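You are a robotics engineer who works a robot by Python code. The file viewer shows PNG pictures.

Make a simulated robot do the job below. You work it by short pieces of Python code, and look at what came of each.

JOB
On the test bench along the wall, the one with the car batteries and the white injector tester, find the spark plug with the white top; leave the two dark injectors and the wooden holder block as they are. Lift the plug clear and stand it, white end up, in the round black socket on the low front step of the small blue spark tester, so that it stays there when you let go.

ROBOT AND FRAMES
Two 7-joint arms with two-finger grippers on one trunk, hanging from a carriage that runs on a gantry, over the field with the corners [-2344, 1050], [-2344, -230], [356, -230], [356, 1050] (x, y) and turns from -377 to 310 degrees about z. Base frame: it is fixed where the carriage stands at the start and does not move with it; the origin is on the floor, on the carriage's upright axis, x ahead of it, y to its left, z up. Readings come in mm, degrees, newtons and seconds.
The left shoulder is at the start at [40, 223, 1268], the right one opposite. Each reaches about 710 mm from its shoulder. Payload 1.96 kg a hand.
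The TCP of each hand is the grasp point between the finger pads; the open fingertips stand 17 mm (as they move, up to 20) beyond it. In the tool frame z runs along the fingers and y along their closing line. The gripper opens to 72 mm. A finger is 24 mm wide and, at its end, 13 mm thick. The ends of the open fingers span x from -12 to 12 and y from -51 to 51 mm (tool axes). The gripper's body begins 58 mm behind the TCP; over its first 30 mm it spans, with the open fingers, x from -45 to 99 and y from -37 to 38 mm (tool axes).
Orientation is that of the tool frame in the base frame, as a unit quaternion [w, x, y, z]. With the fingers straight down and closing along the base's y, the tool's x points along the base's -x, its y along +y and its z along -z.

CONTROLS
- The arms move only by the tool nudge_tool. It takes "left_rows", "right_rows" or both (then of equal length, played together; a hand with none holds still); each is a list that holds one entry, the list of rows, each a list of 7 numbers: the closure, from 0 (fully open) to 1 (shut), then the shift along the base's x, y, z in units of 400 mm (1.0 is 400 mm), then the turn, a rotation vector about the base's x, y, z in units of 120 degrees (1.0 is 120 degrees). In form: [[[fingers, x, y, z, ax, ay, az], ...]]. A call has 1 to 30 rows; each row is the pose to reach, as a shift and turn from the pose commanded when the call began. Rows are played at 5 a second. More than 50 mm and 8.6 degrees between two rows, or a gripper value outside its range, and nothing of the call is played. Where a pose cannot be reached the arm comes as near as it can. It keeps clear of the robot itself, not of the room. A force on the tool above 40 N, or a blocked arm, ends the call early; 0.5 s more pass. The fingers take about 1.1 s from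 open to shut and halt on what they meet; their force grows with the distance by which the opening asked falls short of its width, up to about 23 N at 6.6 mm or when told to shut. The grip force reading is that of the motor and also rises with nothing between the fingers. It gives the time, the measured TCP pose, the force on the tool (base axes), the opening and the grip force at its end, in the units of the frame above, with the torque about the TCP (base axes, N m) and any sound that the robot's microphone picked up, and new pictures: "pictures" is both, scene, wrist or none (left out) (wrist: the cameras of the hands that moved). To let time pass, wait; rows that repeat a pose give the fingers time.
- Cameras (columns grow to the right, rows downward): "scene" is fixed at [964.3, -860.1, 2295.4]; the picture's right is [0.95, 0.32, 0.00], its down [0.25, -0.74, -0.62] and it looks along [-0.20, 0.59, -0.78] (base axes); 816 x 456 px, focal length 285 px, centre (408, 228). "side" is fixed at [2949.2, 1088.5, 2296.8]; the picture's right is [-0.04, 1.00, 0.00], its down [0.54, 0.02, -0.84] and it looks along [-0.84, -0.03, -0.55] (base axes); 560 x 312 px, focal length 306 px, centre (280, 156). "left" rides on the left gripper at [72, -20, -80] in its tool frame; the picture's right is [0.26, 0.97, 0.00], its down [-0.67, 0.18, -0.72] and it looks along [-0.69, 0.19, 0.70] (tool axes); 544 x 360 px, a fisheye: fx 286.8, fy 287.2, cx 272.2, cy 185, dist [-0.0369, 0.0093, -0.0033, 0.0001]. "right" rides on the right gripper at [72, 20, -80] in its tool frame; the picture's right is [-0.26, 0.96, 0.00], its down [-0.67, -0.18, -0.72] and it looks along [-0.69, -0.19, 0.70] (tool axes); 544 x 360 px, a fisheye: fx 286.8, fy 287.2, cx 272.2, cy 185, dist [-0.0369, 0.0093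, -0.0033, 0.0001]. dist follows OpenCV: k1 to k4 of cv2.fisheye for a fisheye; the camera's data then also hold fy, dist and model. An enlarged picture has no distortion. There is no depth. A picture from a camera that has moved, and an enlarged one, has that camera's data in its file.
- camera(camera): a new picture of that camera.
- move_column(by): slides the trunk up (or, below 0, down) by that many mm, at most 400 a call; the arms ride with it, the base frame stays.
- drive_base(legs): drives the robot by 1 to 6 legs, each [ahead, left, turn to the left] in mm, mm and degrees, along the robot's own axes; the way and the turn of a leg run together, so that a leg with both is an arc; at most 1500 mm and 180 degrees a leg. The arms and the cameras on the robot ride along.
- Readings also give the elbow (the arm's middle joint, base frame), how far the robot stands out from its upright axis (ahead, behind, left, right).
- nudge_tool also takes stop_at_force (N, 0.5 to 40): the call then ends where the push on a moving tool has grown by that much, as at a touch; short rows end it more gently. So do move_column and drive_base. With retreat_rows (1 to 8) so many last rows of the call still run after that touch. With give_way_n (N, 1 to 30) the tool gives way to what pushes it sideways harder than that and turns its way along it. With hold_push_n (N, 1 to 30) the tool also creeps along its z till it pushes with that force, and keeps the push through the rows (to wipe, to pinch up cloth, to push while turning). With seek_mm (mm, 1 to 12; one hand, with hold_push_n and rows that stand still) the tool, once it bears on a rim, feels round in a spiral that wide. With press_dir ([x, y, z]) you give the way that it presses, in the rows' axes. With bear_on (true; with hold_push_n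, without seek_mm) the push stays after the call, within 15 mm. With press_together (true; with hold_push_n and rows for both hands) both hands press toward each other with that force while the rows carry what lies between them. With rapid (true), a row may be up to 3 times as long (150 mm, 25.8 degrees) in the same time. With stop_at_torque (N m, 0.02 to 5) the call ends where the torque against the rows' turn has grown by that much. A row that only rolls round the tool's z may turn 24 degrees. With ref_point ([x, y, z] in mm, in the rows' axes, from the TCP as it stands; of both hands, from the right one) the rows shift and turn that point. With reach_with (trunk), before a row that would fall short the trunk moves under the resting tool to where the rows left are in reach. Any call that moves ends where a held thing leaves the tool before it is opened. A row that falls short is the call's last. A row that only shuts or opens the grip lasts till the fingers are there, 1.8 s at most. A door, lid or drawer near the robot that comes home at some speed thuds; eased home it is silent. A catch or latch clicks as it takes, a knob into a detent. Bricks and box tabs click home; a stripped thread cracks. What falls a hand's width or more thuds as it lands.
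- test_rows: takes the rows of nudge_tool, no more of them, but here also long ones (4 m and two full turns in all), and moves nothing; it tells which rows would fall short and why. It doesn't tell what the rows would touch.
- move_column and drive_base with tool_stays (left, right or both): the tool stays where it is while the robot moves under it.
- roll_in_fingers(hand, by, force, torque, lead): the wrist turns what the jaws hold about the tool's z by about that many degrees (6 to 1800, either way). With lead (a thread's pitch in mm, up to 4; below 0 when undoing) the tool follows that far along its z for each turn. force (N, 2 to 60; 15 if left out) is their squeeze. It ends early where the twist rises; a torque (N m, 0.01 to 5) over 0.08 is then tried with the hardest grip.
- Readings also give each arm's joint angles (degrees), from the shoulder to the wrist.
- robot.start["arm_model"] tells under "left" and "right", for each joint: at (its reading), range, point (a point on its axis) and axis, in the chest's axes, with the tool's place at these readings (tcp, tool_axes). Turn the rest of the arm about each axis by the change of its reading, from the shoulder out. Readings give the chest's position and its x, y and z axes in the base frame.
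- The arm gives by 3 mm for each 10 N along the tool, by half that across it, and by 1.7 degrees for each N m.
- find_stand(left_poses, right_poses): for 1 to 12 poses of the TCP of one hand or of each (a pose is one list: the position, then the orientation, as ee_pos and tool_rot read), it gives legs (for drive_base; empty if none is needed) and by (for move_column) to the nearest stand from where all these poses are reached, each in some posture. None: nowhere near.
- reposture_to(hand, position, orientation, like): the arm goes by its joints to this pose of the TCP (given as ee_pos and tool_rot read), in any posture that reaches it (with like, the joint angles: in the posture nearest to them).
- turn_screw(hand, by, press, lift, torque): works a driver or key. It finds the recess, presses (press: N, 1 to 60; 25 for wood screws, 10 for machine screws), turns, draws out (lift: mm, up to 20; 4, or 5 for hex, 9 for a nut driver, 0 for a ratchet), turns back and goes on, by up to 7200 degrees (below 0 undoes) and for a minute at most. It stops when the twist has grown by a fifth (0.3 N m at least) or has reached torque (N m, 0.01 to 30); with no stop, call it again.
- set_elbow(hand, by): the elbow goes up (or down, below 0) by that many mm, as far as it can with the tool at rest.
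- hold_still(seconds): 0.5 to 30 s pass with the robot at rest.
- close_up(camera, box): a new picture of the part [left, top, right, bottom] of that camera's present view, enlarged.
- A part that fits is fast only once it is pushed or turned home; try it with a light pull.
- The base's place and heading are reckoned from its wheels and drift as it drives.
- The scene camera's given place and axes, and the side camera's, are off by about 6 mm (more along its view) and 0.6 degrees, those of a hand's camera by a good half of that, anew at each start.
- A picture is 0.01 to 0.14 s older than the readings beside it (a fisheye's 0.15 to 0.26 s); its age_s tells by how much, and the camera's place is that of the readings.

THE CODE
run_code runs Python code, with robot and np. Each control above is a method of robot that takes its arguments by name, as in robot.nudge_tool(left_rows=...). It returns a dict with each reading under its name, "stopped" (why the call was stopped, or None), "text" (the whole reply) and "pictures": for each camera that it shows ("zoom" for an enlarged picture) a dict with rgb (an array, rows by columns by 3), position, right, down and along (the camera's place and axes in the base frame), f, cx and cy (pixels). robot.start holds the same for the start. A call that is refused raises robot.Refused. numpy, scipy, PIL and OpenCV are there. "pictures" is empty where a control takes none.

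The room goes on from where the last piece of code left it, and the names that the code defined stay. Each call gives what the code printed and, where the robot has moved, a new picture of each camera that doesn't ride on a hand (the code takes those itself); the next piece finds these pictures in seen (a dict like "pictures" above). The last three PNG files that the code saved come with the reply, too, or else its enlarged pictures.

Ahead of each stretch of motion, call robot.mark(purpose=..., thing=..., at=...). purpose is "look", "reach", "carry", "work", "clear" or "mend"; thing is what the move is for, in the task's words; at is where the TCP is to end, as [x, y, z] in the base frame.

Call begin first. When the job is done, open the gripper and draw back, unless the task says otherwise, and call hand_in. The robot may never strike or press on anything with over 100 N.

Request:
begin()

```text
The code runs in /workdir/runs/start0.
clock: 0.0
left_ee_pos: [309.0, -47.0, 1317.1]
left_tool_rot: [0.0, 0.0, 1.0, 0.0]
left_force: [0.5, 0.0, -0.1]
left_wrist_torque: [0.0, 0.02, -0.02]
left_width: 72.0
left_gripper_force: 0.0
left_joint angles: [162.7, -13.5, 56.2, 76.5, 44.8, -79.9, 12.6]
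left_elbow: [128.8, 138.4, 1498.7]
right_ee_pos: [270.3, -369.2, 1266.7]
right_tool_rot: [-0.001, 0.0, 1.0, 0.0]
right_force: [-0.3, -0.1, -0.2]
right_wrist_torque: [0.02, 0.04, -0.02]
right_width: 71.8
right_gripper_force: 0.0
right_joint angles: [169.6, -13.9, -53.6, 116.9, -38.5, -62.7, -17.8]
right_elbow: [100.4, -181.5, 1521.3]
trunk travel left (down, up): [-591.0, 249.0]
robot x, y, heading: [-1.4, -1.5, 0.1]
stands out: [353.0, 94.0, 284.0, 421.0]
chest position: [-0.2, -0.6, 1267.9]
chest axes: [[1.0, 0.0, 0.0], [0.0, 1.0, 0.0], [0.0, 0.0, 1.0]]
at 0 s; pictures: scene, side
```

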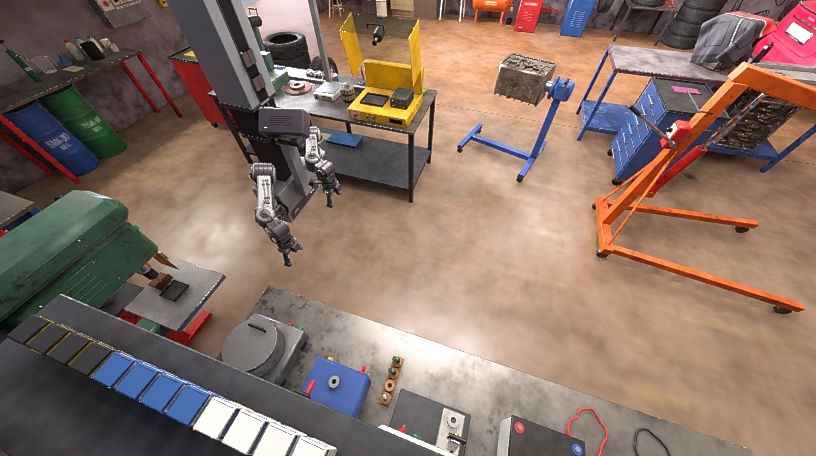

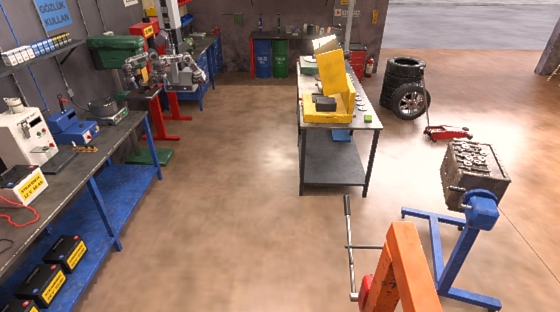

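```python
import numpy as np, cv2
from PIL import Image
def save(p,name): Image.fromarray(np.asarray(p['rgb']).astype(np.uint8)).save(name)
print(robot.start.keys())
print(robot.start['arm_model'])
r=robot.close_up(camera='scene',box=[290,330,430,430]); zs=r['pictures']['zoom']; save(zs,'a.png'); print({k:v for k,v in zs.items() if k!='rgb'}, zs['rgb'].shape)
r=robot.close_up(camera='side',box=[30,90,130,170]); zd=r['pictures']['zoom']; save(zd,'b.png'); print({k:v for k,v in zd.items() if k!='rgb'})
r=robot.close_up(camera='scene',box=[365,350,425,410]); zs2=r['pictures']['zoom']; save(zs2,'c.png')
```

```text
dict_keys(['stopped', 'text', 'clock', 'left_ee_pos', 'left_tool_rot', 'left_force', 'left_wrist_torque', 'left_width', 'left_gripper_force', 'left_joint angles', 'left_elbow', 'right_ee_pos', 'right_tool_rot', 'right_force', 'right_wrist_torque', 'right_width', 'right_gripper_force', 'right_joint angles', 'right_elbow', 'trunk travel left (down, up)', 'robot x, y, heading', 'stands out', 'chest position', 'chest axes', 'pictures', 'arm_model'])
{'left': {'at': [162.68, -13.48, 56.16, 76.51, 44.79, -79.91, 12.59], 'range': [[-66.0, 170.0], [-23.0, 147.0], [-147.0, 147.0], [2.0, 144.0], [-84.0, 84.0], [-115.0, 115.0], [-172.0, 172.0]], 'point': [[40.0, 157.9, 0.0], [40.0, 222.7, 0.0], [62.6, 204.5, 72.6], [128.6, 139.5, 232.2], [241.2, -32.9, 234.2], [307.8, -47.8, 222.0], [307.9, -47.8, 167.0]], 'axis': [[0.0, -1.0, 0.0], [-0.9546, 0.0, 0.2977], [-0.2895, 0.2331, -0.9283], [0.8316, 0.5415, -0.1234], [0.171, -0.0382, 0.9845], [-0.2179, -0.976, 0.0], [-0.0001, 0.0, 1.0]], 'slides': [False, False, False, False, False, False, False], 'tcp': [307.9, -47.8, 49.0], 'tool_axes': [[-1.0, 0.0, -0.0001], [0.0, 1.0, 0.0], [0.0001, 0.0, -1.0]]}, 'right': {'at': [169.6, -13.85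, -53.63, 116.89, -38.5, -62.75, -17.81], 'range': [[-66.0, 170.0], [-23.0, 147.0], [-147.0, 147.0], [2.0, 144.0], [-84.0, 84.0], [-115.0, 115.0], [-172.0, 172.0]], 'point': [[40.0, -157.9, 0.0], [40.0, -222.7, 0.0], [53.7, -204.0, 74.7], [102.8, -182.0, 251.2], [211.2, -350.2, 202.8], [270.0, -369.1, 171.0], [270.0, -369.1, 116.0]], 'axis': [[0.0, -1.0, 0.0], [0.9836, 0.0, -0.1806], [0.1753, 0.2394, 0.955], [0.7663, 0.5758, -0.285], [-0.4359, 0.14, -0.889], [-0.306, -0.952, 0.0], [0.0001, -0.0001, -1.0]], 'slides': [False, False, False, False, False, False, False], 'tcp': [270.0, -369.1, -2.0], 'tool_axes': [[-1.0, 0.0001, -0.0001], [0.0001, 1.0, -0.0001], [0.0001, -0.0001, -1.0]]}}
{'position': array([ 964.3, -860.1, 2295.4]), 'right': array([0.949 , 0.3153, 0.    ]), 'down': array([ 0.2466, -0.7422, -0.6232]), 'along': array([-0.1965,  0.5914, -0.7821]), 'f': 1298.1, 'cx': 626.9, 'cy': -465.1, 'age_s': 0.03} (456, 816, 3)
{'position': array([2949.2, 1088.5, 2296.8]), 'right': array([-0.0383,  0.9993,  0.    ]), 'down': array([ 0.5446,  0.0209, -0.8384]), 'along': array([-0.8378, -0.0321, -0.545 ]), 'f': 1193.1, 'cx': 1060.0, 'cy': 257.4, 'age_s': 0.035}
at 0 s; pictures: a.png, b.png, c.png
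```

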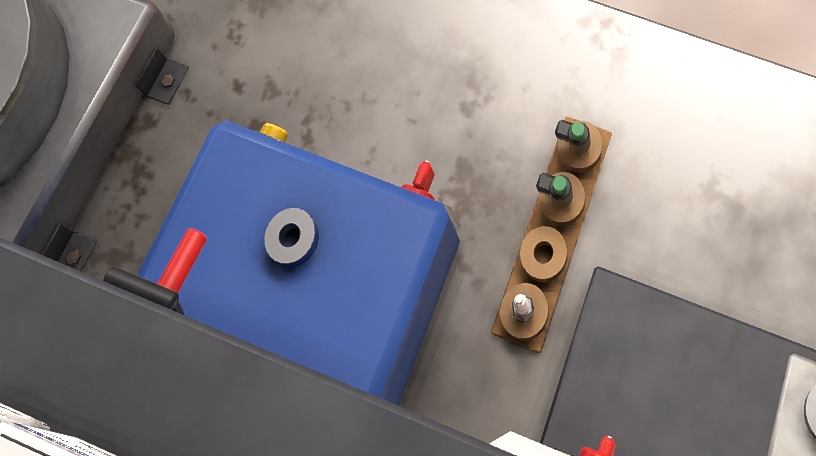

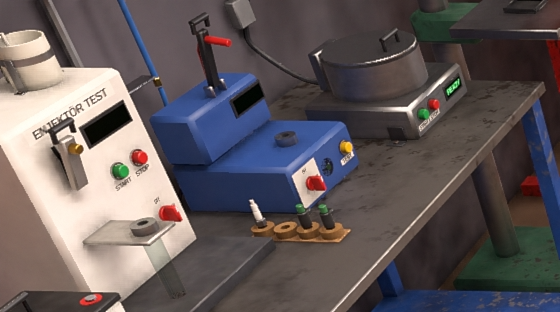

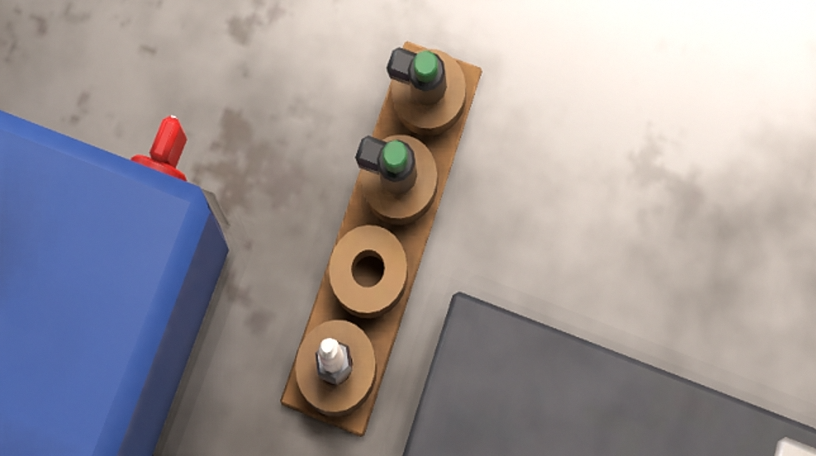

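```python
r=robot.close_up(camera='side',box=[60,115,106,158]); zd2=r['pictures']['zoom']; save(zd2,'a.png'); print({k:v for k,v in zd2.items() if k!='rgb'})
r=robot.close_up(camera='scene',box=[315,365,355,400]); zs3=r['pictures']['zoom']; save(zs3,'b.png')
r=robot.close_up(camera='side',box=[0,0,230,200]); zd3=r['pictures']['zoom']; save(zd3,'c.png')
for z in (zs2,zs3,zd3): print({k:v for k,v in z.items() if k!='rgb'})
```

```text
{'position': array([2949.2, 1088.5, 2296.8]), 'right': array([-0.0383,  0.9993,  0.    ]), 'down': array([ 0.5446,  0.0209, -0.8384]), 'along': array([-0.8378, -0.0321, -0.545 ]), 'f': 2219.8, 'cx': 1709.4, 'cy': 297.5, 'age_s': 0.035}
{'position': array([ 964.3, -860.1, 2295.4]), 'right': array([0.949 , 0.3153, 0.    ]), 'down': array([ 0.2466, -0.7422, -0.6232]), 'along': array([-0.1965,  0.5914, -0.7821]), 'f': 2163.6, 'cx': 506.8, 'cy': -927.2, 'age_s': 0.03}
{'position': array([ 964.3, -860.1, 2295.4]), 'right': array([0.949 , 0.3153, 0.    ]), 'down': array([ 0.2466, -0.7422, -0.6232]), 'along': array([-0.1965,  0.5914, -0.7821]), 'f': 3709.0, 'cx': 1359.1, 'cy': -1784.9, 'age_s': 0.03}
{'position': array([2949.2, 1088.5, 2296.8]), 'right': array([-0.0383,  0.9993,  0.    ]), 'down': array([ 0.5446,  0.0209, -0.8384]), 'along': array([-0.8378, -0.0321, -0.545 ]), 'f': 477.2, 'cx': 436.8, 'cy': 243.4, 'age_s': 0.035}
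at 0 s; pictures: a.png, b.png, c.png
```

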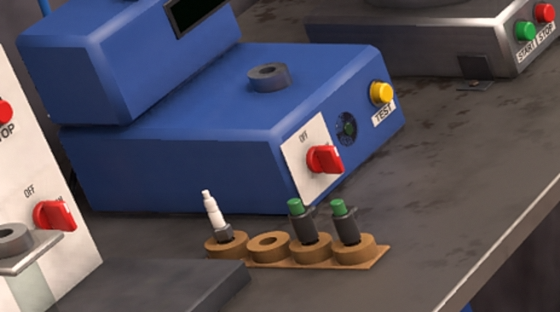

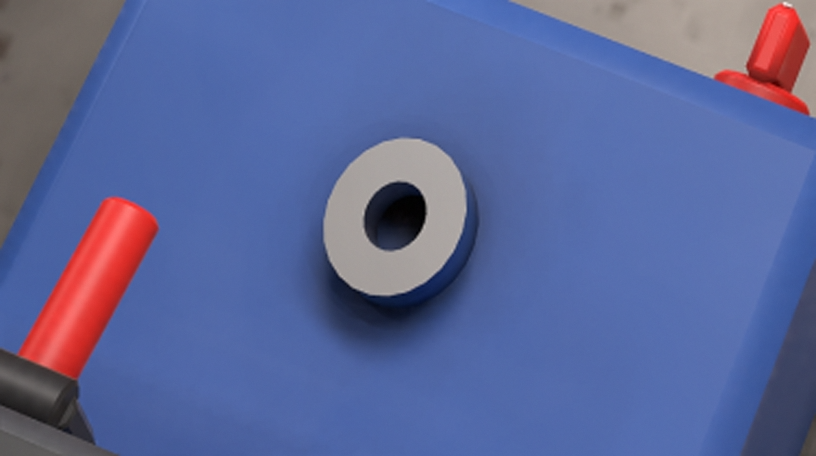

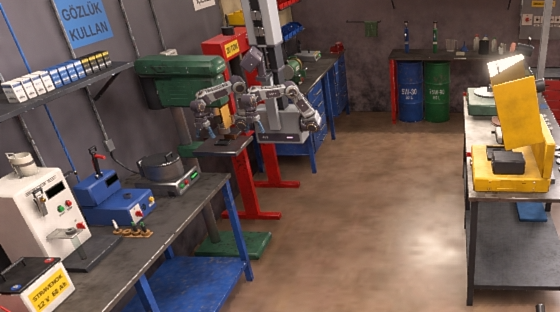

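```python
def ray(p,u,v):
    d=np.array(p['right'])*(u-p['cx'])/p['f']+np.array(p['down'])*(v-p['cy'])/p.get('fy',p['f'])+np.array(p['along'])
    return np.array(p['position'],float),d/np.linalg.norm(d)
def tri(*rs):
    A=np.zeros((3,3));b=np.zeros(3)
    for o,d in rs:
        M=np.eye(3)-np.outer(d,d);A+=M;b+=M@o
    x=np.linalg.solve(A,b)
    return x.round(1),[round(float(np.linalg.norm(np.cross(x-o,d))),1) for o,d in rs]
def onz(r,z):
    o,d=r; return (o+d*(z-o[2])/d[2]).round(1)
def proj(p,X):
    v=np.array(X)-p['position']; z=v@p['along']
    return np.array([p['cx']+p['f']*(v@p['right'])/z,p['cy']+p['f']*(v@p['down'])/z])
print('plug top',tri(ray(zs2,329,347),ray(zd2,205,192)))
print('plug hole',tri(ray(zs2,335,367),ray(zd2,226,240)))
print('hole',tri(ray(zs2,368,269),ray(zd2,268,241)))
print('inj1',tri(ray(zs2,395,155),ray(zd2,295,201)))
print('inj2',tri(ray(zs2,426,66),ray(zd2,337,202)))
print('socket',tri(ray(zs3,395,216),ray(zd2,267,70)))
print('red handle end',tri(ray(zs,196,234),ray(zd,229,42)))
print('block corner',tri(ray(zs2,481,69),ray(zd2,369,268)))
print('grey base corner',tri(ray(zs2,457,294),ray(zd2,243,262)))
print('step corner',tri(ray(zs,443,203),ray(zd2,279,128)))
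print('step corner far',tri(ray(zs,222,122),ray(zd2,370,45)))
```

```text
plug top (array([ 820.1, -716.8, 1012.9]), [0.0, 0.0])
plug hole (array([ 819.1, -717.2,  947.8]), [0.1, 0.1])
hole (array([ 819.3, -667.5,  947.6]), [0.3, 0.3])
inj1 (array([ 818.7, -617.9, 1001.6]), [1.4, 1.4])
inj2 (array([ 819. , -569.2, 1001.2]), [2.0, 2.0])
socket (array([ 624.2, -740.6, 1068.3]), [0.3, 0.3])
red handle end (array([ 624.2, -782.1, 1290.7]), [0.4, 0.4])
block corner (array([ 842.2, -543.8,  926.9]), [2.0, 2.0])
grey base corner (array([ 870.6, -664.3,  951.3]), [0.1, 0.1])
step corner (array([ 731.9, -672.1, 1047.7]), [2.2, 2.2])
step corner far (array([ 519.7, -676.9, 1051.4]), [1.1, 1.1])
at 0 s; pictures: none, as the robot has not moved
```

```python
r=robot.close_up(camera='scene',box=[235,100,365,280]); zh=r['pictures']['zoom']; save(zh,'a.png')
r=robot.close_up(camera='side',box=[115,40,215,105]); zh2=r['pictures']['zoom']; save(zh2,'b.png')
r=robot.close_up(camera='side',box=[25,88,105,150]); zd4=r['pictures']['zoom']; save(zd4,'c.png')
for z in (zh,zh2,zd4): print({k:v for k,v in z.items() if k!='rgb'})
```

```text
{'position': array([ 964.3, -860.1, 2295.4]), 'right': array([0.949 , 0.3153, 0.    ]), 'down': array([ 0.2466, -0.7422, -0.6232]), 'along': array([-0.1965,  0.5914, -0.7821]), 'f': 721.2, 'cx': 681.6, 'cy': 324.3, 'age_s': 0.03}
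{'position': array([2949.2, 1088.5, 2296.8]), 'right': array([-0.0383,  0.9993,  0.    ]), 'down': array([ 0.5446,  0.0209, -0.8384]), 'along': array([-0.8378, -0.0321, -0.545 ]), 'f': 1468.5, 'cx': 832.0, 'cy': 556.8, 'age_s': 0.035}
{'position': array([2949.2, 1088.5, 2296.8]), 'right': array([-0.0383,  0.9993,  0.    ]), 'down': array([ 0.5446,  0.0209, -0.8384]), 'along': array([-0.8378, -0.0321, -0.545 ]), 'f': 1539.5, 'cx': 1361.9, 'cy': 342.2, 'age_s': 0.035}
at 0 s; pictures: a.png, b.png, c.png
```

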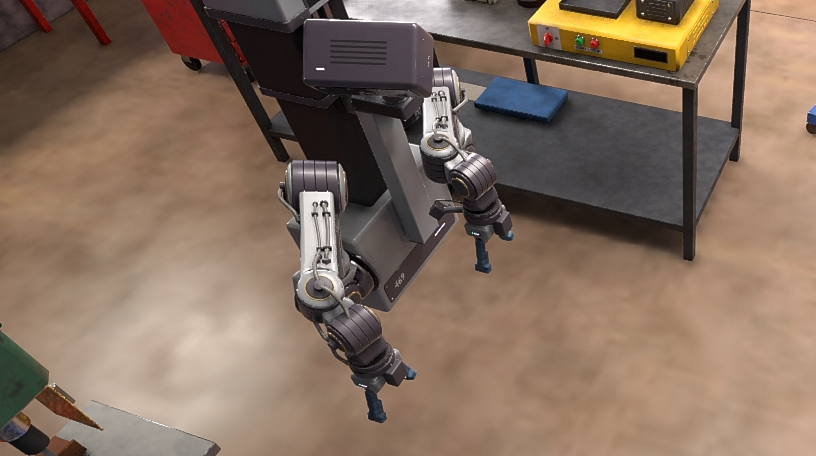

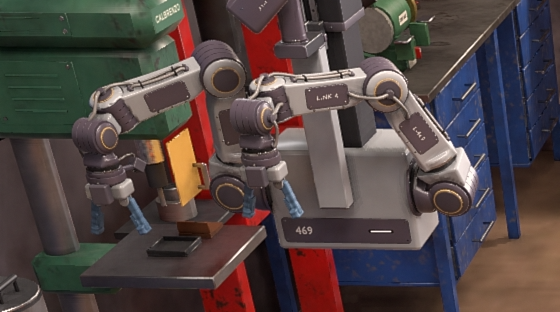

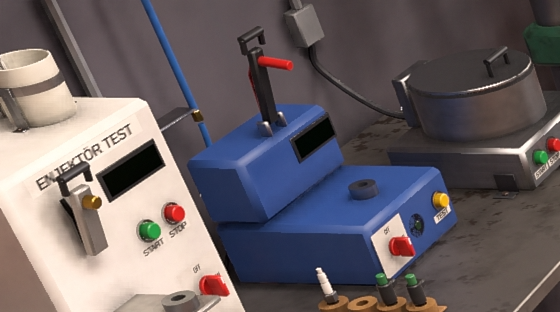

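```python
from scipy.spatial.transform import Rotation as Rot
sc=robot.start['pictures']['scene']; sd=robot.start['pictures']['side']
print('shelf corner',tri(ray(sc,61,294),ray(zd3,133,63)))
print('bench corner',tri(ray(sc,268,286),ray(zd3,230,173)))
def ony(r,y):
    o,d=r; return (o+d*(y-o[1])/d[1]).round(1)
def onx(r,x):
    o,d=r; return (o+d*(x-o[0])/d[0]).round(1)
print('white top corner',tri(ray(zs,512,432),ray(zd4,143,99)))
print('upper step front top',onx(ray(zd4,243,166),725),'bottom',onx(ray(zd4,268,221),725))
print('cleaner handle',tri(ray(sc,257,326),ray(zd4,497,52)))
def Rtool(tilt,az=90):
    t=np.radians(tilt);a=np.radians(az)
    h=np.array([np.cos(a),np.sin(a),0]);up=np.array([0,0,1.])
    z=-(np.sin(t)*h+np.cos(t)*up); x=np.cos(t)*h-np.sin(t)*up
    return np.c_[x,np.cross(z,x),z]
def q(R):
    v=Rot.from_matrix(R).as_quat(); return [float(v[3]),*map(float,v[:3])]
def Rq(qq): return Rot.from_quat([*qq[1:],qq[0]]).as_matrix()
Rg=Rtool(15,90)
poses=[[820,-717,990,*q(Rg)],[820,-717,1140,*q(Rg)],[624,-741,1150,*q(Rg)],[624,-741,1105,*q(Rg)]]
print(robot.find_stand(right_poses=poses)['text'])
print(robot.find_stand(left_poses=poses)['text'])
```

```text
shelf corner (array([  53.8, -834.3, 1647. ]), [2.4, 2.4])
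bench corner (array([  39.5, -428. ,  932.1]), [5.9, 5.9])
white top corner (array([ 879.7, -822.3, 1342.4]), [2.7, 2.7])
upper step front top [ 725.  -851.4 1151.8] bottom [ 725.  -849.9 1048.5]
cleaner handle (array([ 260. , -664.7, 1160.9]), [4.7, 4.7])
legs: [[356.1, -227.1, 0.0], [0.0, 0.0, 30.0]]
by: 0.0
legs: [[356.1, -227.1, 0.0], [0.0, 0.0, -90.0]]
by: 0.0
at 0 s; pictures: scene, side
```

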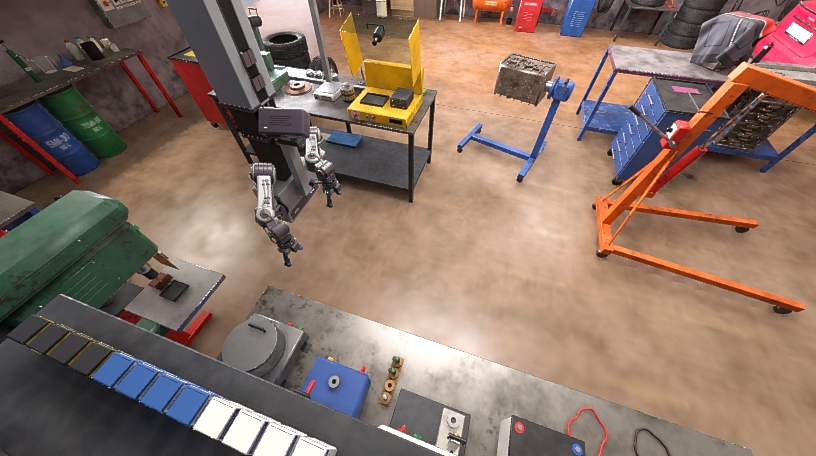

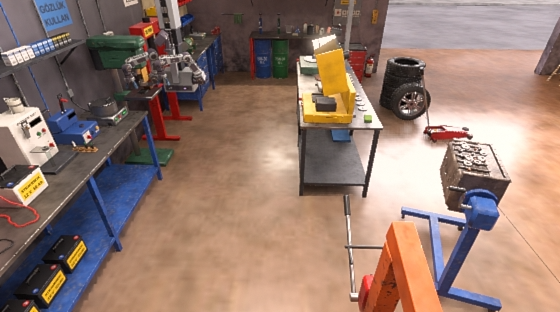

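```python
from scipy.optimize import least_squares
AM=robot.start['arm_model']
def fk(side,qd):
    m=AM[side]; R=np.eye(3); t=np.zeros(3); pts=[]
    for i in range(7):
        p=np.array(m['point'][i]); a=np.array(m['axis'][i]); a=a/np.linalg.norm(a)
        pts.append(R@p+t)
        Ri=Rot.from_rotvec(a*np.radians(qd[i]-m['at'][i])).as_matrix()
        t=R@(p-Ri@p)+t; R=R@Ri
    return R@np.array(m['tcp'])+t, R@np.array(m['tool_axes']).T, np.array(pts)
def ik(side,P,R,chest,hd,q0,w=0.02):
    Rc=Rot.from_euler('z',hd,degrees=True).as_matrix()
    Pl=Rc.T@(np.array(P)-chest); Rl=Rc.T@R
    rg=np.array(AM[side]['range'])
    def f(x):
        p,r,_=fk(side,x)
        return np.r_[p-Pl,200*Rot.from_matrix(r@Rl.T).as_rotvec(),w*(x-q0)]
    s=least_squares(f,np.clip(q0,rg[:,0]+1.1,rg[:,1]-1.1),bounds=(rg[:,0]+1,rg[:,1]-1))
    return s.x,np.linalg.norm(s.fun[:6]),(Rc@fk(side,s.x)[2].T).T+chest
def interp(P0,R0,P1,R1,s):
    return np.array(P0)*(1-s)+np.array(P1)*s, Rot.from_rotvec(s*Rot.from_matrix(R1@R0.T).as_rotvec()).as_matrix()@R0
for hd in (0,10,20,30):
  for cz in (1268,):
    chest=np.array([355,-228,cz]); qq=np.array(AM['right']['at'])
    Rc=Rot.from_euler('z',hd,degrees=True).as_matrix()
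    p,r,_=fk('right',qq); P0=Rc@p+chest; R0=Rc@r
    print('hd',hd,P0.round())
    for P1 in ([820,-717,1100],[820,-717,990],[820,-717,1140],[624,-741,1150],[624,-741,1105]):
        for s in np.linspace(.2,1,5):
            P,R=interp(P0,R0,P1,Rg,s); qq,e,pts=ik('right',P,R,chest,hd,qq)
        print('  ',P1,qq.round(),round(e,1),'elbow',pts[3].round())
        P0,R0=P1,Rg
```

```text
hd 0 [ 625. -597. 1266.]
   [820, -717, 1100] [124.  15. -28.  65.  -2. -51.  65.] 0.0 elbow [ 615. -532. 1385.]
   [820, -717, 990] [107.  19. -22.  59.  -2. -42.  68.] 0.0 elbow [ 635. -544. 1315.]
   [820, -717, 1140] [128.  14. -29.  65.  -3. -56.  64.] 0.0 elbow [ 606. -528. 1402.]
   [624, -741, 1150] [155.   8. -52. 113.  -6. -32.  45.] 0.0 elbow [ 520. -510. 1490.]
   [624, -741, 1105] [149.  13. -49. 114.  -6. -24.  46.] 0.0 elbow [ 539. -529. 1473.]
hd 10 [ 685. -545. 1266.]
   [820, -717, 1100] [132.  23. -38.  78.  -2. -44.  61.] 0.0 elbow [ 638. -522. 1409.]
   [820, -717, 990] [115.  29. -29.  72.  -3. -34.  65.] 0.0 elbow [ 665. -538. 1340.]
   [820, -717, 1140] [137.  21. -40.  77.  -3. -50.  60.] 0.0 elbow [ 628. -517. 1426.]
   [624, -741, 1150] [159.  13. -67. 118.  -7. -30.  38.] 0.0 elbow [ 544. -505. 1497.]
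   [624, -741, 1105] [155.  19. -64. 119.  -6. -21.  40.] 0.0 elbow [ 562. -527. 1479.]
hd 20 [ 735. -482. 1266.]
   [820, -717, 1100] [141.  30. -50.  85.  -2. -40.  57.] 0.0 elbow [ 659. -514. 1424.]
   [820, -717, 990] [124.  40. -39.  80.  -2. -28.  60.] 0.0 elbow [ 689. -534. 1356.]
   [820, -717, 1140] [145.  27. -53.  85.  -2. -45.  56.] 0.0 elbow [ 647. -506. 1441.]
   [624, -741, 1150] [165.  17. -84. 119.  -8. -28.  32.] 0.0 elbow [ 567. -499. 1499.]
   [624, -741, 1105] [163.  25. -82. 120.  -7. -19.  33.] 0.0 elbow [ 582. -524. 1482.]
hd 30 [ 773. -413. 1266.]
   [820, -717, 1100] [152.  37. -66.  89.  -0. -37.  51.] 0.0 elbow [ 677. -505. 1432.]
   [820, -717, 990] [138.  51. -53.  84.   2. -25.  53.] 0.0 elbow [ 705. -534. 1365.]
   [820, -717, 1140] [155.  33. -68.  89.  -1. -42.  50.] 0.0 elbow [ 665. -496. 1449.]
   [624, -741, 1150] [ 169.   23. -103.  118.  -12.  -28.   26.] 0.0 elbow [ 596. -490. 1495.]
   [624, -741, 1105] [ 169.   30. -101.  119.  -12.  -19.   27.] 0.0 elbow [ 608. -516. 1478.]
at 0 s; pictures: none, as the robot has not moved
```

```python
robot.mark(purpose='reach',thing='spark plug with the white top',at=[624,-594,1267])
r=robot.drive_base(legs=[[354,-225,0]])
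print(r['text'])
c0=robot.camera(camera='right')['pictures']['right']; save(c0,'a.png'); print({k:v for k,v in c0.items() if k!='rgb'})
```

```text
clock: 2.8
left_ee_pos: [659.3, -270.4, 1316.5]
left_tool_rot: [0.0, -0.001, 1.0, 0.0]
left_force: [-0.3, -0.7, -0.3]
left_wrist_torque: [0.01, -0.03, -0.01]
left_width: 72.0
left_gripper_force: 0.1
left_joint angles: [162.7, -13.5, 56.2, 76.5, 44.8, -79.9, 12.6]
left_elbow: [479.7, -84.3, 1498.2]
right_ee_pos: [622.8, -591.7, 1265.2]
right_tool_rot: [0.0, -0.002, 1.0, 0.0]
right_force: [-0.1, -1.1, -0.1]
right_wrist_torque: [0.01, -0.02, 0.0]
right_width: 71.8
right_gripper_force: 0.0
right_joint angles: [169.6, -13.8, -53.6, 116.9, -38.5, -62.7, -17.8]
right_elbow: [454.6, -404.9, 1520.1]
trunk travel left (down, up): [-591.0, 249.0]
robot x, y, heading: [354.5, -222.3, -0.1]
stands out: [353.0, 94.0, 284.0, 421.0]
chest position: [351.9, -224.1, 1267.9]
chest axes: [[1.0, 0.0038, 0.0], [-0.0038, 1.0, -0.0001], [0.0, 0.0001, 1.0]]
{'position': array([ 550.9, -573.8, 1346.1]), 'right': array([ 2.582e-01,  9.661e-01, -7.000e-04]), 'down': array([ 0.6764, -0.1802,  0.7142]), 'along': array([ 0.6898, -0.1848, -0.7   ]), 'f': 286.8, 'cx': 272.2, 'cy': 185.0, 'fy': 287.2, 'dist': array([-0.0369,  0.0093, -0.0033,  0.0001]), 'model': 'fisheye', 'age_s': 0.163}
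at 3 s; pictures: scene, side, a.png
```

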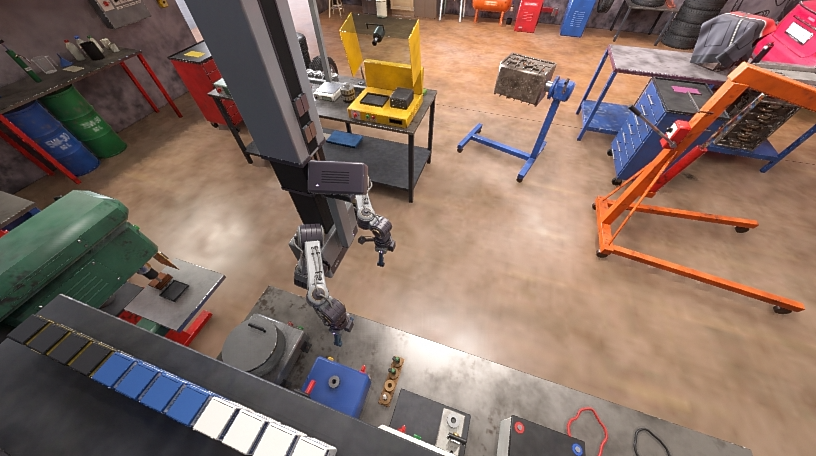

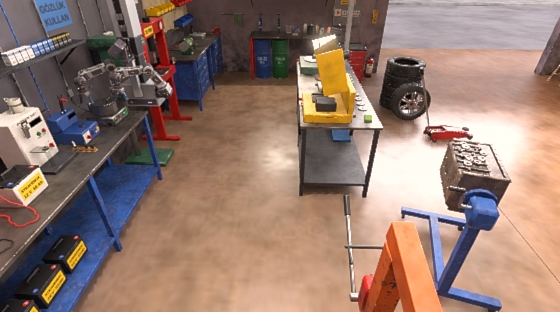

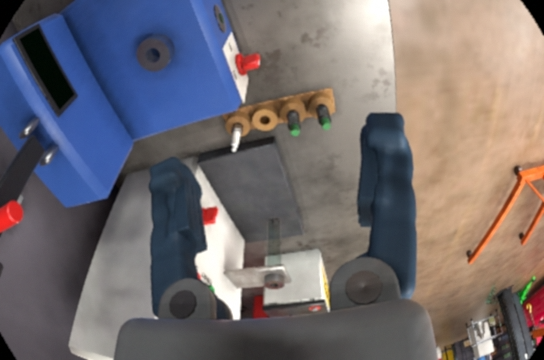

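```python
def info(z): print({k:(np.round(v,4).tolist() if k!='model' else v) for k,v in z.items() if k!='rgb'}, z['rgb'].shape)
w0s=robot.close_up(camera='right',box=[110,22,200,82])['pictures']['zoom']; save(w0s,'a.png'); info(w0s)
w0p=robot.close_up(camera='right',box=[205,95,295,160])['pictures']['zoom']; save(w0p,'b.png'); info(w0p)
print(proj(w0s,[624.2,-740.6,1068.3]),proj(w0p,[820.1,-716.8,1012.9]),proj(w0p,[819.3,-667.5,947.6]))
```

```text
{'position': [550.9, -573.8, 1346.1], 'right': [0.2582, 0.9661, -0.0007], 'down': [0.6764, -0.1802, 0.7142], 'along': [0.6898, -0.1848, -0.7], 'f': 1125.3, 'cx': 849.1, 'cy': 915.5, 'age_s': 0.163} (544, 544, 3)
{'position': [550.9, -573.8, 1346.1], 'right': [0.2582, 0.9661, -0.0007], 'down': [0.6764, -0.1802, 0.7142], 'along': [0.6898, -0.1848, -0.7], 'f': 1643.5, 'cx': 408.2, 'cy': 616.9, 'age_s': 0.163} (544, 544, 3)
[269.71831713 430.9965257 ] [155.7427607  505.76402456] [336.69925433 322.69249168]
at 3 s; pictures: a.png, b.png
```

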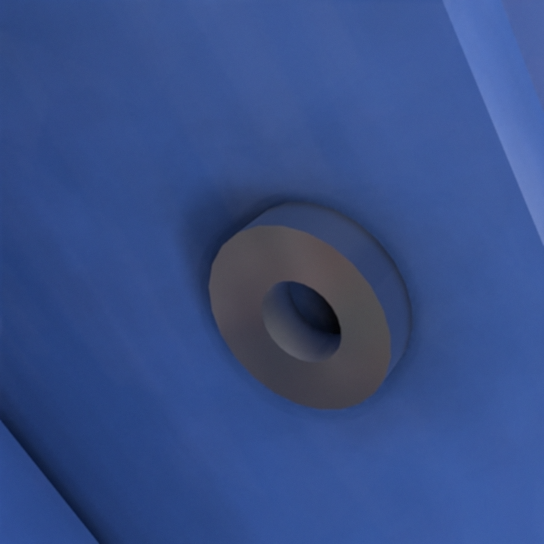

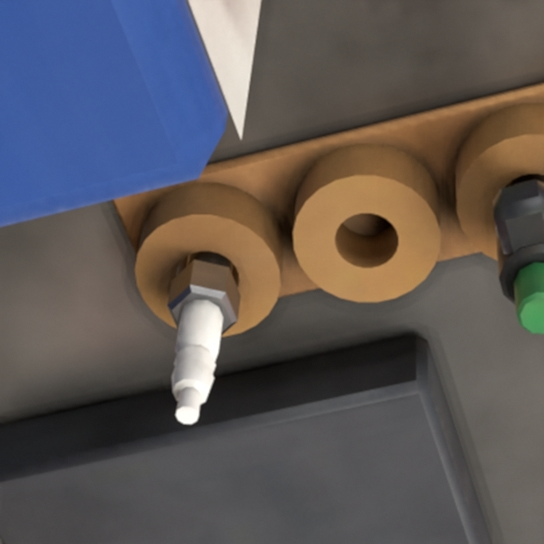

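```python
print('plug top',tri(ray(zs2,329,347),ray(w0p,187,414)))
print('plug hole',tri(ray(zs2,335,367),ray(w0p,207,275)))
print('hole',tri(ray(zs2,368,269),ray(w0p,366.5,240)))
print('inj1',tri(ray(zs2,395,155),ray(w0p,538,313)))
print('socket',tri(ray(zs3,395,216),ray(w0s,301.5,321)))
print('grey corner',tri(ray(zs2,457,294),ray(w0p,424,385)))
# where the fixed cameras see the fingertips vs readings
zq=robot.close_up(camera='scene',box=[315,310,365,355])['pictures']['zoom']; save(zq,'a.png')
zr=robot.close_up(camera='side',box=[70,80,120,125])['pictures']['zoom']; save(zr,'b.png')
P=np.array(r['right_ee_pos'])
for dy in(-43,43): print(proj(zq,P+[0,dy,-17]),proj(zr,P+[0,dy,-17]))
```

```text
plug top (array([ 816.9, -711.6,  978.3]), [1.5, 1.5])
plug hole (array([ 816. , -711.8,  910. ]), [1.7, 1.7])
hole (array([ 816.4, -660.4,  910.3]), [2.1, 2.1])
inj1 (array([ 816.6, -610.2,  966.9]), [2.3, 2.3])
socket (array([ 612.4, -737.3, 1030. ]), [1.1, 1.1])
grey corner (array([ 869.1, -656.7,  917.4]), [2.8, 2.8])
[381.10825768 304.17520952] [218.08924368 177.89903569]
[488.21956522  78.19281071] [287.48998363 179.00626593]
at 3 s; pictures: a.png, b.png
```

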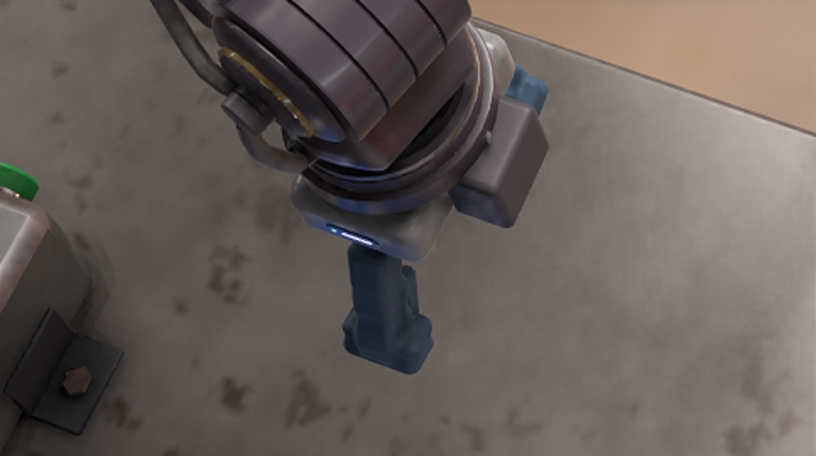

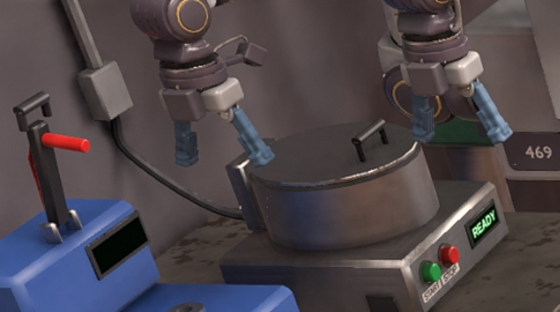

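```python
last=r
def pose(r): return np.array(r['right_ee_pos'],float),Rq(r['right_tool_rot'])
def ease(s): return 0.5-0.5*np.cos(np.pi*s)
def mkrows(P0,R0,ctrl,R1,n,g0,g1,rs=(0,1)):
    # bezier through control points
    pts=[np.array(P0,float)]+[np.array(c,float) for c in ctrl]
    rv=Rot.from_matrix(R1@R0.T).as_rotvec(degrees=True); rows=[]
    for i in range(1,n+1):
        u=i/n; s=0.75*ease(u)+0.25*u
        b=list(pts)
        while len(b)>1: b=[b[j]*(1-s)+b[j+1]*s for j in range(len(b)-1)]
        sr=np.clip((s-rs[0])/(rs[1]-rs[0]),0,1)
        rows.append([float(g0+(g1-g0)*s),*map(float,(b[0]-pts[0])/400),*map(float,rv*sr/120)])
    a=np.array([[g0,0,0,0,0,0,0]]+rows); d=np.diff(a,axis=0)
    print('max step',(np.linalg.norm(d[:,1:4],axis=1)*400).max().round(1),(np.linalg.norm(d[:,4:],axis=1)*120).max().round(1))
    return rows
def show(r):
    for k in ('stopped','clock','right_ee_pos','right_tool_rot','right_force','right_wrist_torque','right_width','right_gripper_force','right_joint angles','chest position'): print(k,r.get(k))
P0,R0=pose(last)
pre=np.array([817,-712,955.])-85*Rg[:,2]
rows=mkrows(P0,R0,[[790,-640,1230],pre],Rg,17,0,0.45)
t=robot.test_rows(right_rows=[rows]); print(t['text'])
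```

```text
max step 26.6 7.7
every row is in reach
at 3 s; pictures: scene, side
```

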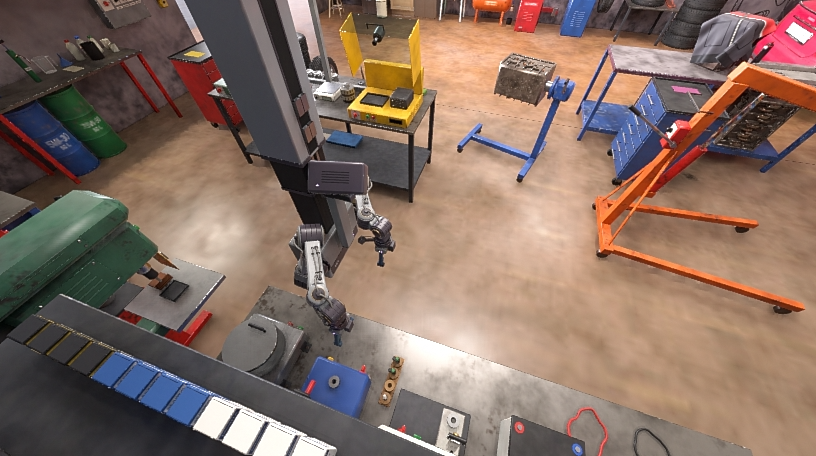

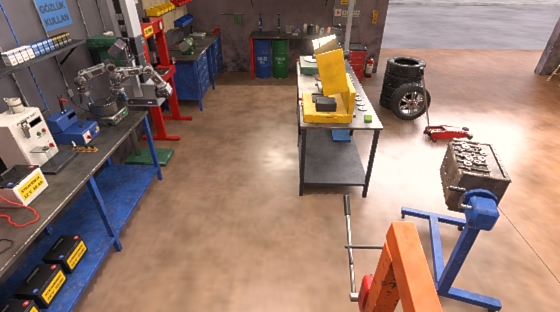

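```python
robot.mark(purpose='reach',thing='spark plug with the white top',at=pre.round().tolist())
last=robot.nudge_tool(right_rows=[rows]); show(last)
c1=robot.camera(camera='right')['pictures']['right']; save(c1,'a.png'); info(c1)
```

```text
stopped None
clock 6.7
right_ee_pos [816.9, -691.3, 1036.5]
right_tool_rot [0.093, 0.702, 0.7, -0.092]
right_force [-0.8, 0.4, 0.4]
right_wrist_torque [-0.01, 0.01, 0.01]
right_width 40.0
right_gripper_force 0.0
right_joint angles [117.5, 14.9, -22.4, 68.7, 0.9, -42.6, 66.9]
chest position [352.3, -224.3, 1268.0]
{'position': [836.8, -602.1, 1095.8], 'right': [0.9649, -0.2533, 0.0693], 'down': [-0.1842, -0.4642, 0.8664], 'along': [-0.1873, -0.8488, -0.4945], 'f': 286.8, 'cx': 272.2, 'cy': 185.0, 'fy': 287.2, 'dist': [-0.0369, 0.0093, -0.0033, 0.0001], 'model': 'fisheye', 'age_s': 0.178} (360, 544, 3)
at 7 s; pictures: scene, side, a.png
```

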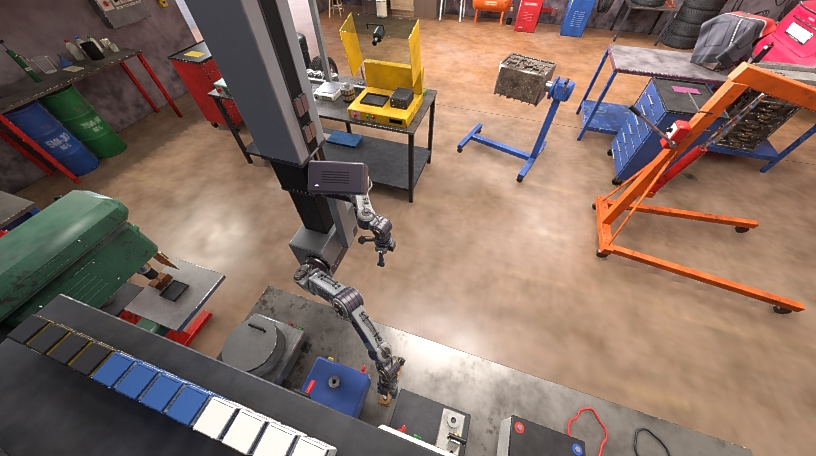

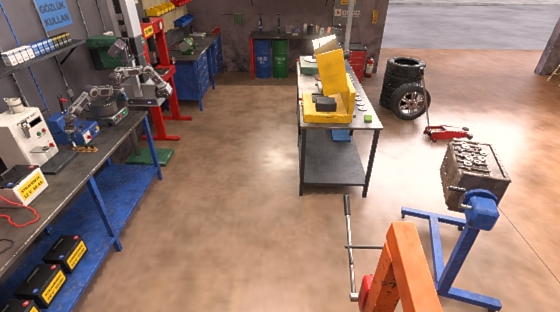

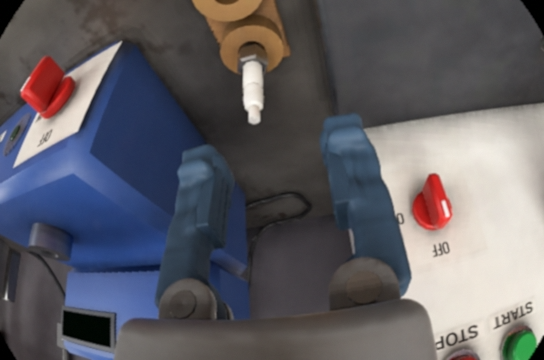

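```python
w1p=robot.close_up(camera='right',box=[195,10,315,130])['pictures']['zoom']; save(w1p,'a.png'); info(w1p)
w1s=robot.close_up(camera='right',box=[18,208,82,272])['pictures']['zoom']; save(w1s,'b.png'); info(w1s)
w1f=robot.close_up(camera='right',box=[160,90,400,260])['pictures']['zoom']; save(w1f,'c.png'); info(w1f)
print(proj(w1p,[816.9,-711.6,978.3]),proj(w1p,[816,-711.8,910]),proj(w1s,[612.4,-737.3,1030]))
```

```text
{'position': [836.8, -602.1, 1095.8], 'right': [0.9649, -0.2533, 0.0693], 'down': [-0.1842, -0.4642, 0.8664], 'along': [-0.1873, -0.8488, -0.4945], 'f': 1007.7, 'cx': 346.7, 'cy': 739.7, 'age_s': 0.178} (544, 544, 3)
{'position': [836.8, -602.1, 1095.8], 'right': [0.9649, -0.2533, 0.0693], 'down': [-0.1842, -0.4642, 0.8664], 'along': [-0.1873, -0.8488, -0.4945], 'f': 963.6, 'cx': 1314.6, 'cy': 0.7, 'age_s': 0.178} (544, 544, 3)
{'position': [836.8, -602.1, 1095.8], 'right': [0.9649, -0.2533, 0.0693], 'down': [-0.1842, -0.4642, 0.8664], 'along': [-0.1873, -0.8488, -0.4945], 'f': 579.4, 'cx': 251.5, 'cy': 296.1, 'age_s': 0.178} (544, 544, 3)
[349.25280286 431.69872561] [319.17791066 173.00791825] [363.66626748 240.34644852]
at 7 s; pictures: a.png, b.png, c.png
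```

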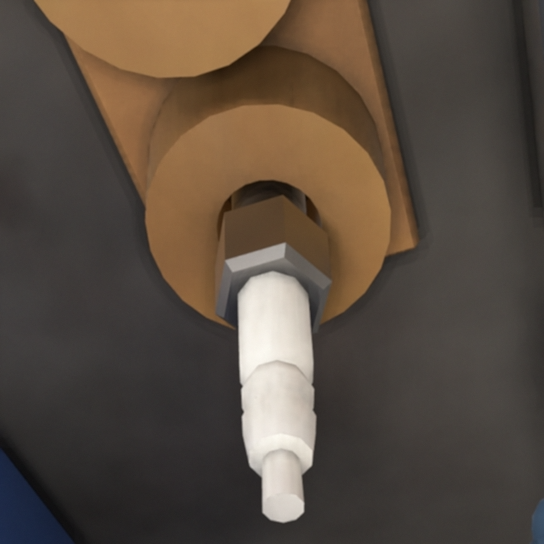

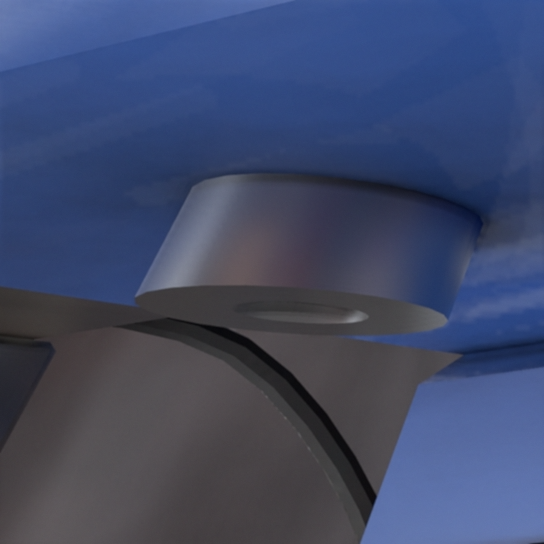

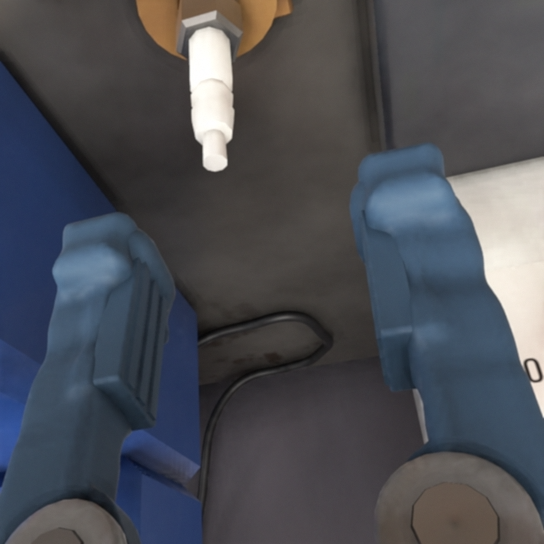

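```python
print('plug top',tri(ray(w1p,284,507),ray(w0p,187,414)))
print('plug hole',tri(ray(w1p,268,217),ray(w0p,207,275)))
print('socket',tri(ray(w1s,301,311),ray(w0s,301.5,321)))
print('block corner',tri(ray(w1p,418,247),ray(w0p,114,200)), '(different corners)')
Rw0=Rq(r['right_tool_rot']); Rw1=Rq(last['right_tool_rot'])
obs=[ # name, cam kind, pic, Rtool, uv, sigma px
 ('top','w',w0p,Rw0,(187,414),2),('top','w',w1p,Rw1,(284,507),2),('top','sc',zs2,None,(329,347),2),('top','sd',zd2,None,(205,192),2),
 ('ph','w',w0p,Rw0,(207,275),2),('ph','w',w1p,Rw1,(268,215),3),('ph','sc',zs2,None,(335,367),1.5),('ph','sd',zd2,None,(226,240),1.5),
 ('h','w',w0p,Rw0,(366.5,240),1.5),('h','sc',zs2,None,(368,269),1),('h','sd',zd2,None,(268,241),1),
 ('i1','w',w0p,Rw0,(538,313),4),('i1','sc',zs2,None,(395,155),3),('i1','sd',zd2,None,(295,201),2),
 ('so','w',w0s,Rw0,(301.5,321),1.5),('so','w',w1s,Rw1,(301,311),2),('so','sc',zs3,None,(395,216),1),('so','sd',zd2,None,(267,70),1),
]
def corr(p,kind,Rt,c):
    p=dict(p); k={'w':0,'sc':6,'sd':12}[kind]; dr,dt=c[k:k+3],c[k+3:k+6]
    if kind=='w': dr=Rt@dr; dt=Rt@dt
    M=Rot.from_rotvec(dr,degrees=True).as_matrix()
    for a in('right','down','along'): p[a]=M@p[a]
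    p['position']=p['position']+dt
    return p
def BA(obs,init):
    names=list(init); sig=np.r_[[.3]*3,[2.5]*3,[.6]*3,[7]*3,[.6]*3,[7]*3]
    def f(x):
        c=x[:18]; X={n:x[18+3*i:21+3*i] for i,n in enumerate(names)}
        res=[c/sig]
        for n,k,p,Rt,uv,s in obs:
            d=np.linalg.norm(X[n]-p['position']); s2=np.hypot(s,0.4*p['f']/d)
            res.append((proj(corr(p,k,Rt,c),X[n])-uv)/s2)
        return np.concatenate(res)
    s=least_squares(f,np.r_[np.zeros(18),np.concatenate([init[n] for n in names])])
    cov=np.linalg.inv(s.jac.T@s.jac); sd_=np.sqrt(np.diag(cov))
    X={n:s.x[18+3*i:21+3*i] for i,n in enumerate(names)}
    for i,n in enumerate(names): print(n,X[n].round(1),sd_[18+3*i:21+3*i].round(1))
    print('cal',s.x[:18].round(2),'cost',s.cost)
    return X,s.x[:18]
X,cal=BA(obs,{'top':[817,-712,978],'ph':[816,-712,910],'h':[816,-660,910],'i1':[816,-610,967],'so':[612,-737,1030]})
```

```text
plug top (array([ 806.8, -705.4,  994.7]), [1.3, 1.3])
plug hole (array([ 806.9, -705.7,  927.1]), [0.8, 0.8])
socket (array([ 609.6, -732.5, 1043.3]), [1.3, 1.3])
block corner (array([ 823.9, -759.5,  852.5]), [11.9, 11.9]) (different corners)
top [ 806.2 -707.   992.3] [1.  1.1 2.9]
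ph [ 806.1 -706.7  924. ] [1.  1.1 3.2]
h [ 806.2 -656.8  925.7] [1.2 1.2 3.1]
i1 [ 806.  -607.5  980.6] [1.6 1.4 3.3]
so [ 606.9 -732.3 1043.3] [1.1 0.8 2.6]
cal [ 0.03 -0.01  0.13  2.09 -0.27 -0.62  0.33  0.25  0.41 -3.58  0.96 -1.59
  0.24 -0.25 -0.32 -0.43 -0.13 -0.25] cost 4.669853825007829
at 7 s; pictures: none, as the robot has not moved
```

```python
ax=np.array([806.8,-705.6])
def zon(p,u,v,ax=ax):
    o,d=ray(p,u,v); t=((ax-o[:2])@d[:2])/(d[:2]@d[:2]); P=o+t*d; return P.round(1),round(float((P-o)@p['along']/p['f']),4)
for n,uv in dict(top=(284,507),ins_top=(281,457),rib=(278,388),hex_top=(274,291),hex_bot=(271,238),holder=(268,215)).items(): print(n,zon(w1p,*uv))
for n,uv in dict(top=(187,414),ins_top=(191,392),hex_top=(202,310),holder=(207,275)).items(): print(n,zon(w0p,*uv))
P1,R1=pose(last)
im=np.ascontiguousarray(w1f['rgb']).copy()
for t_ in [(0,0,0),(0,20,0),(0,-20,0),(12,20,0),(12,-20,0),(12,20,18),(12,-20,18),(-12,20,18),(-12,-20,18),(12,20,-18),(12,-20,-18)]:
    u=proj(w1f,P1+R1@np.array(t_)); cv2.circle(im,tuple(int(round(a)) for a in u),3,(255,255,0),-1)
Image.fromarray(im).resize((1088,1088),Image.LANCZOS).save('a.png')
```

```text
top (array([ 807.5, -705.8,  995.9]), 0.1418)
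ins_top (array([ 807.5, -705.8,  986.2]), 0.1466)
rib (array([ 807.6, -705.8,  971.6]), 0.1537)
hex_top (array([ 807.7, -705.9,  948.6]), 0.1651)
hex_bot (array([ 807.7, -705.8,  934.5]), 0.172)
holder (array([ 807.4, -705.8,  927.9]), 0.1752)
top (array([ 807.1, -705. ,  992.8]), 0.2728)
ins_top (array([ 807.2, -704.8,  983. ]), 0.2769)
hex_top (array([ 807. , -705.2,  944.2]), 0.2934)
holder (array([ 807. , -705.2,  926.2]), 0.3011)
at 7 s; pictures: a.png
```

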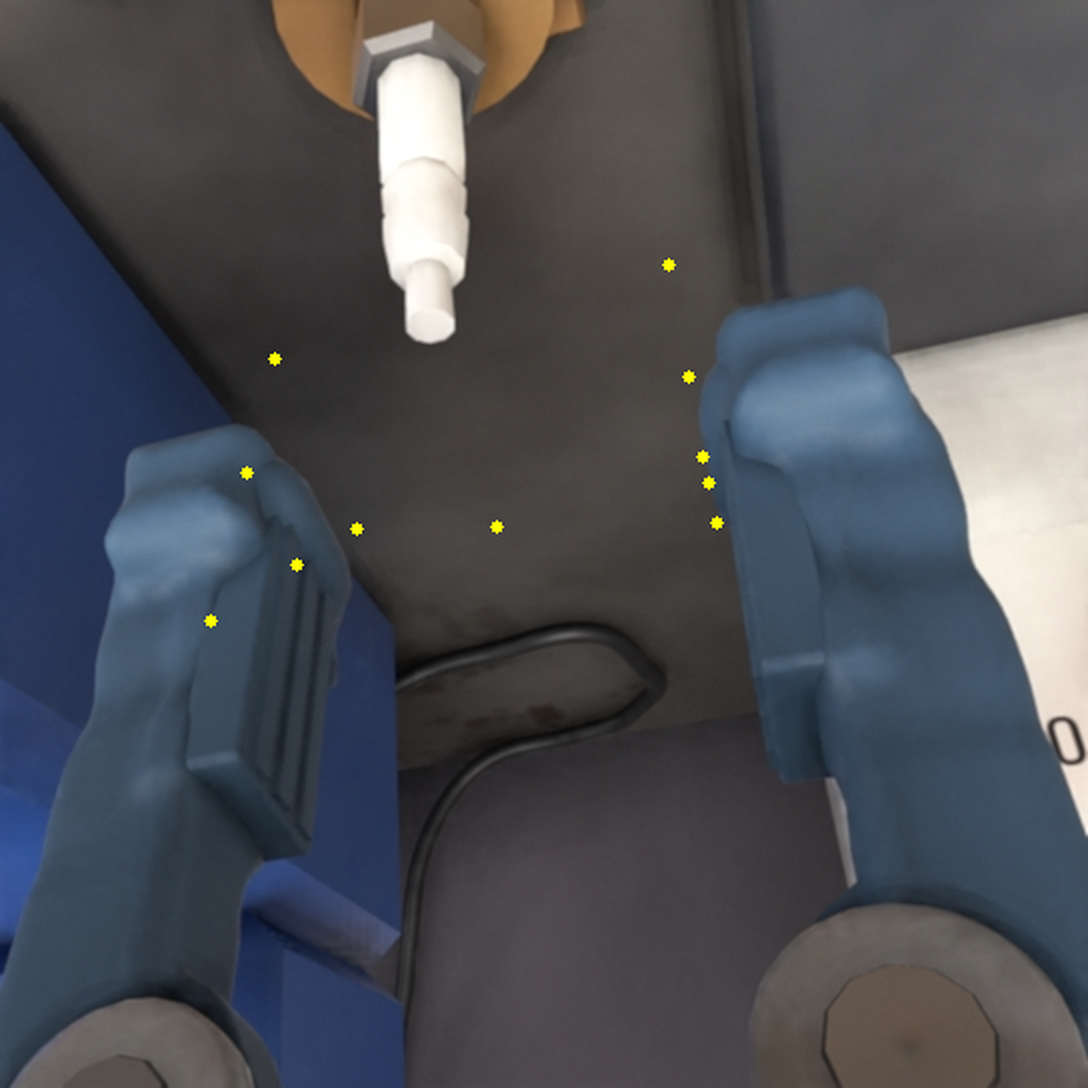

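```python
G=np.array([806.8,-705.8,972.])
P0,R0=pose(last)
rows=mkrows(P0,R0,[G-38*Rg[:,2],G],Rg,7,0.45,0.55)
robot.mark(purpose='reach',thing='spark plug with the white top',at=G.tolist())
last=robot.nudge_tool(right_rows=[rows]); show(last)
c2=robot.camera(camera='right')['pictures']['right']; save(c2,'a.png')
w2f=robot.close_up(camera='right',box=[190,70,360,240])['pictures']['zoom']; info(w2f)
P2,Rw2=pose(last)
im=np.ascontiguousarray(w2f['rgb']).copy()
for t_ in [(0,0,0)]:
    u=proj(w2f,P2+Rw2@np.array(t_)); cv2.circle(im,tuple(int(round(a)) for a in u),2,(255,0,0),-1)
Image.fromarray(im).resize((1088,1088),Image.LANCZOS).save('b.png')
```

```text
max step 13.5 0.0
stopped None
clock 8.7
right_ee_pos [807.7, -704.8, 973.2]
right_tool_rot [0.091, 0.699, 0.703, -0.093]
right_force [0.5, -0.6, 0.3]
right_wrist_torque [-0.01, 0.03, -0.01]
right_width 32.3
right_gripper_force 0.1
right_joint angles [107.0, 18.7, -19.9, 63.0, 0.3, -37.8, 66.8]
chest position [352.3, -224.3, 1268.0]
{'position': [828.8, -615.5, 1032.4], 'right': [0.9669, -0.2465, 0.0652], 'down': [-0.1773, -0.4663, 0.8667], 'along': [-0.1832, -0.8496, -0.4946], 'f': 831.7, 'cx': 262.3, 'cy': 372.2, 'age_s': 0.182} (544, 544, 3)
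at 9 s; pictures: scene, side, a.png, b.png
```

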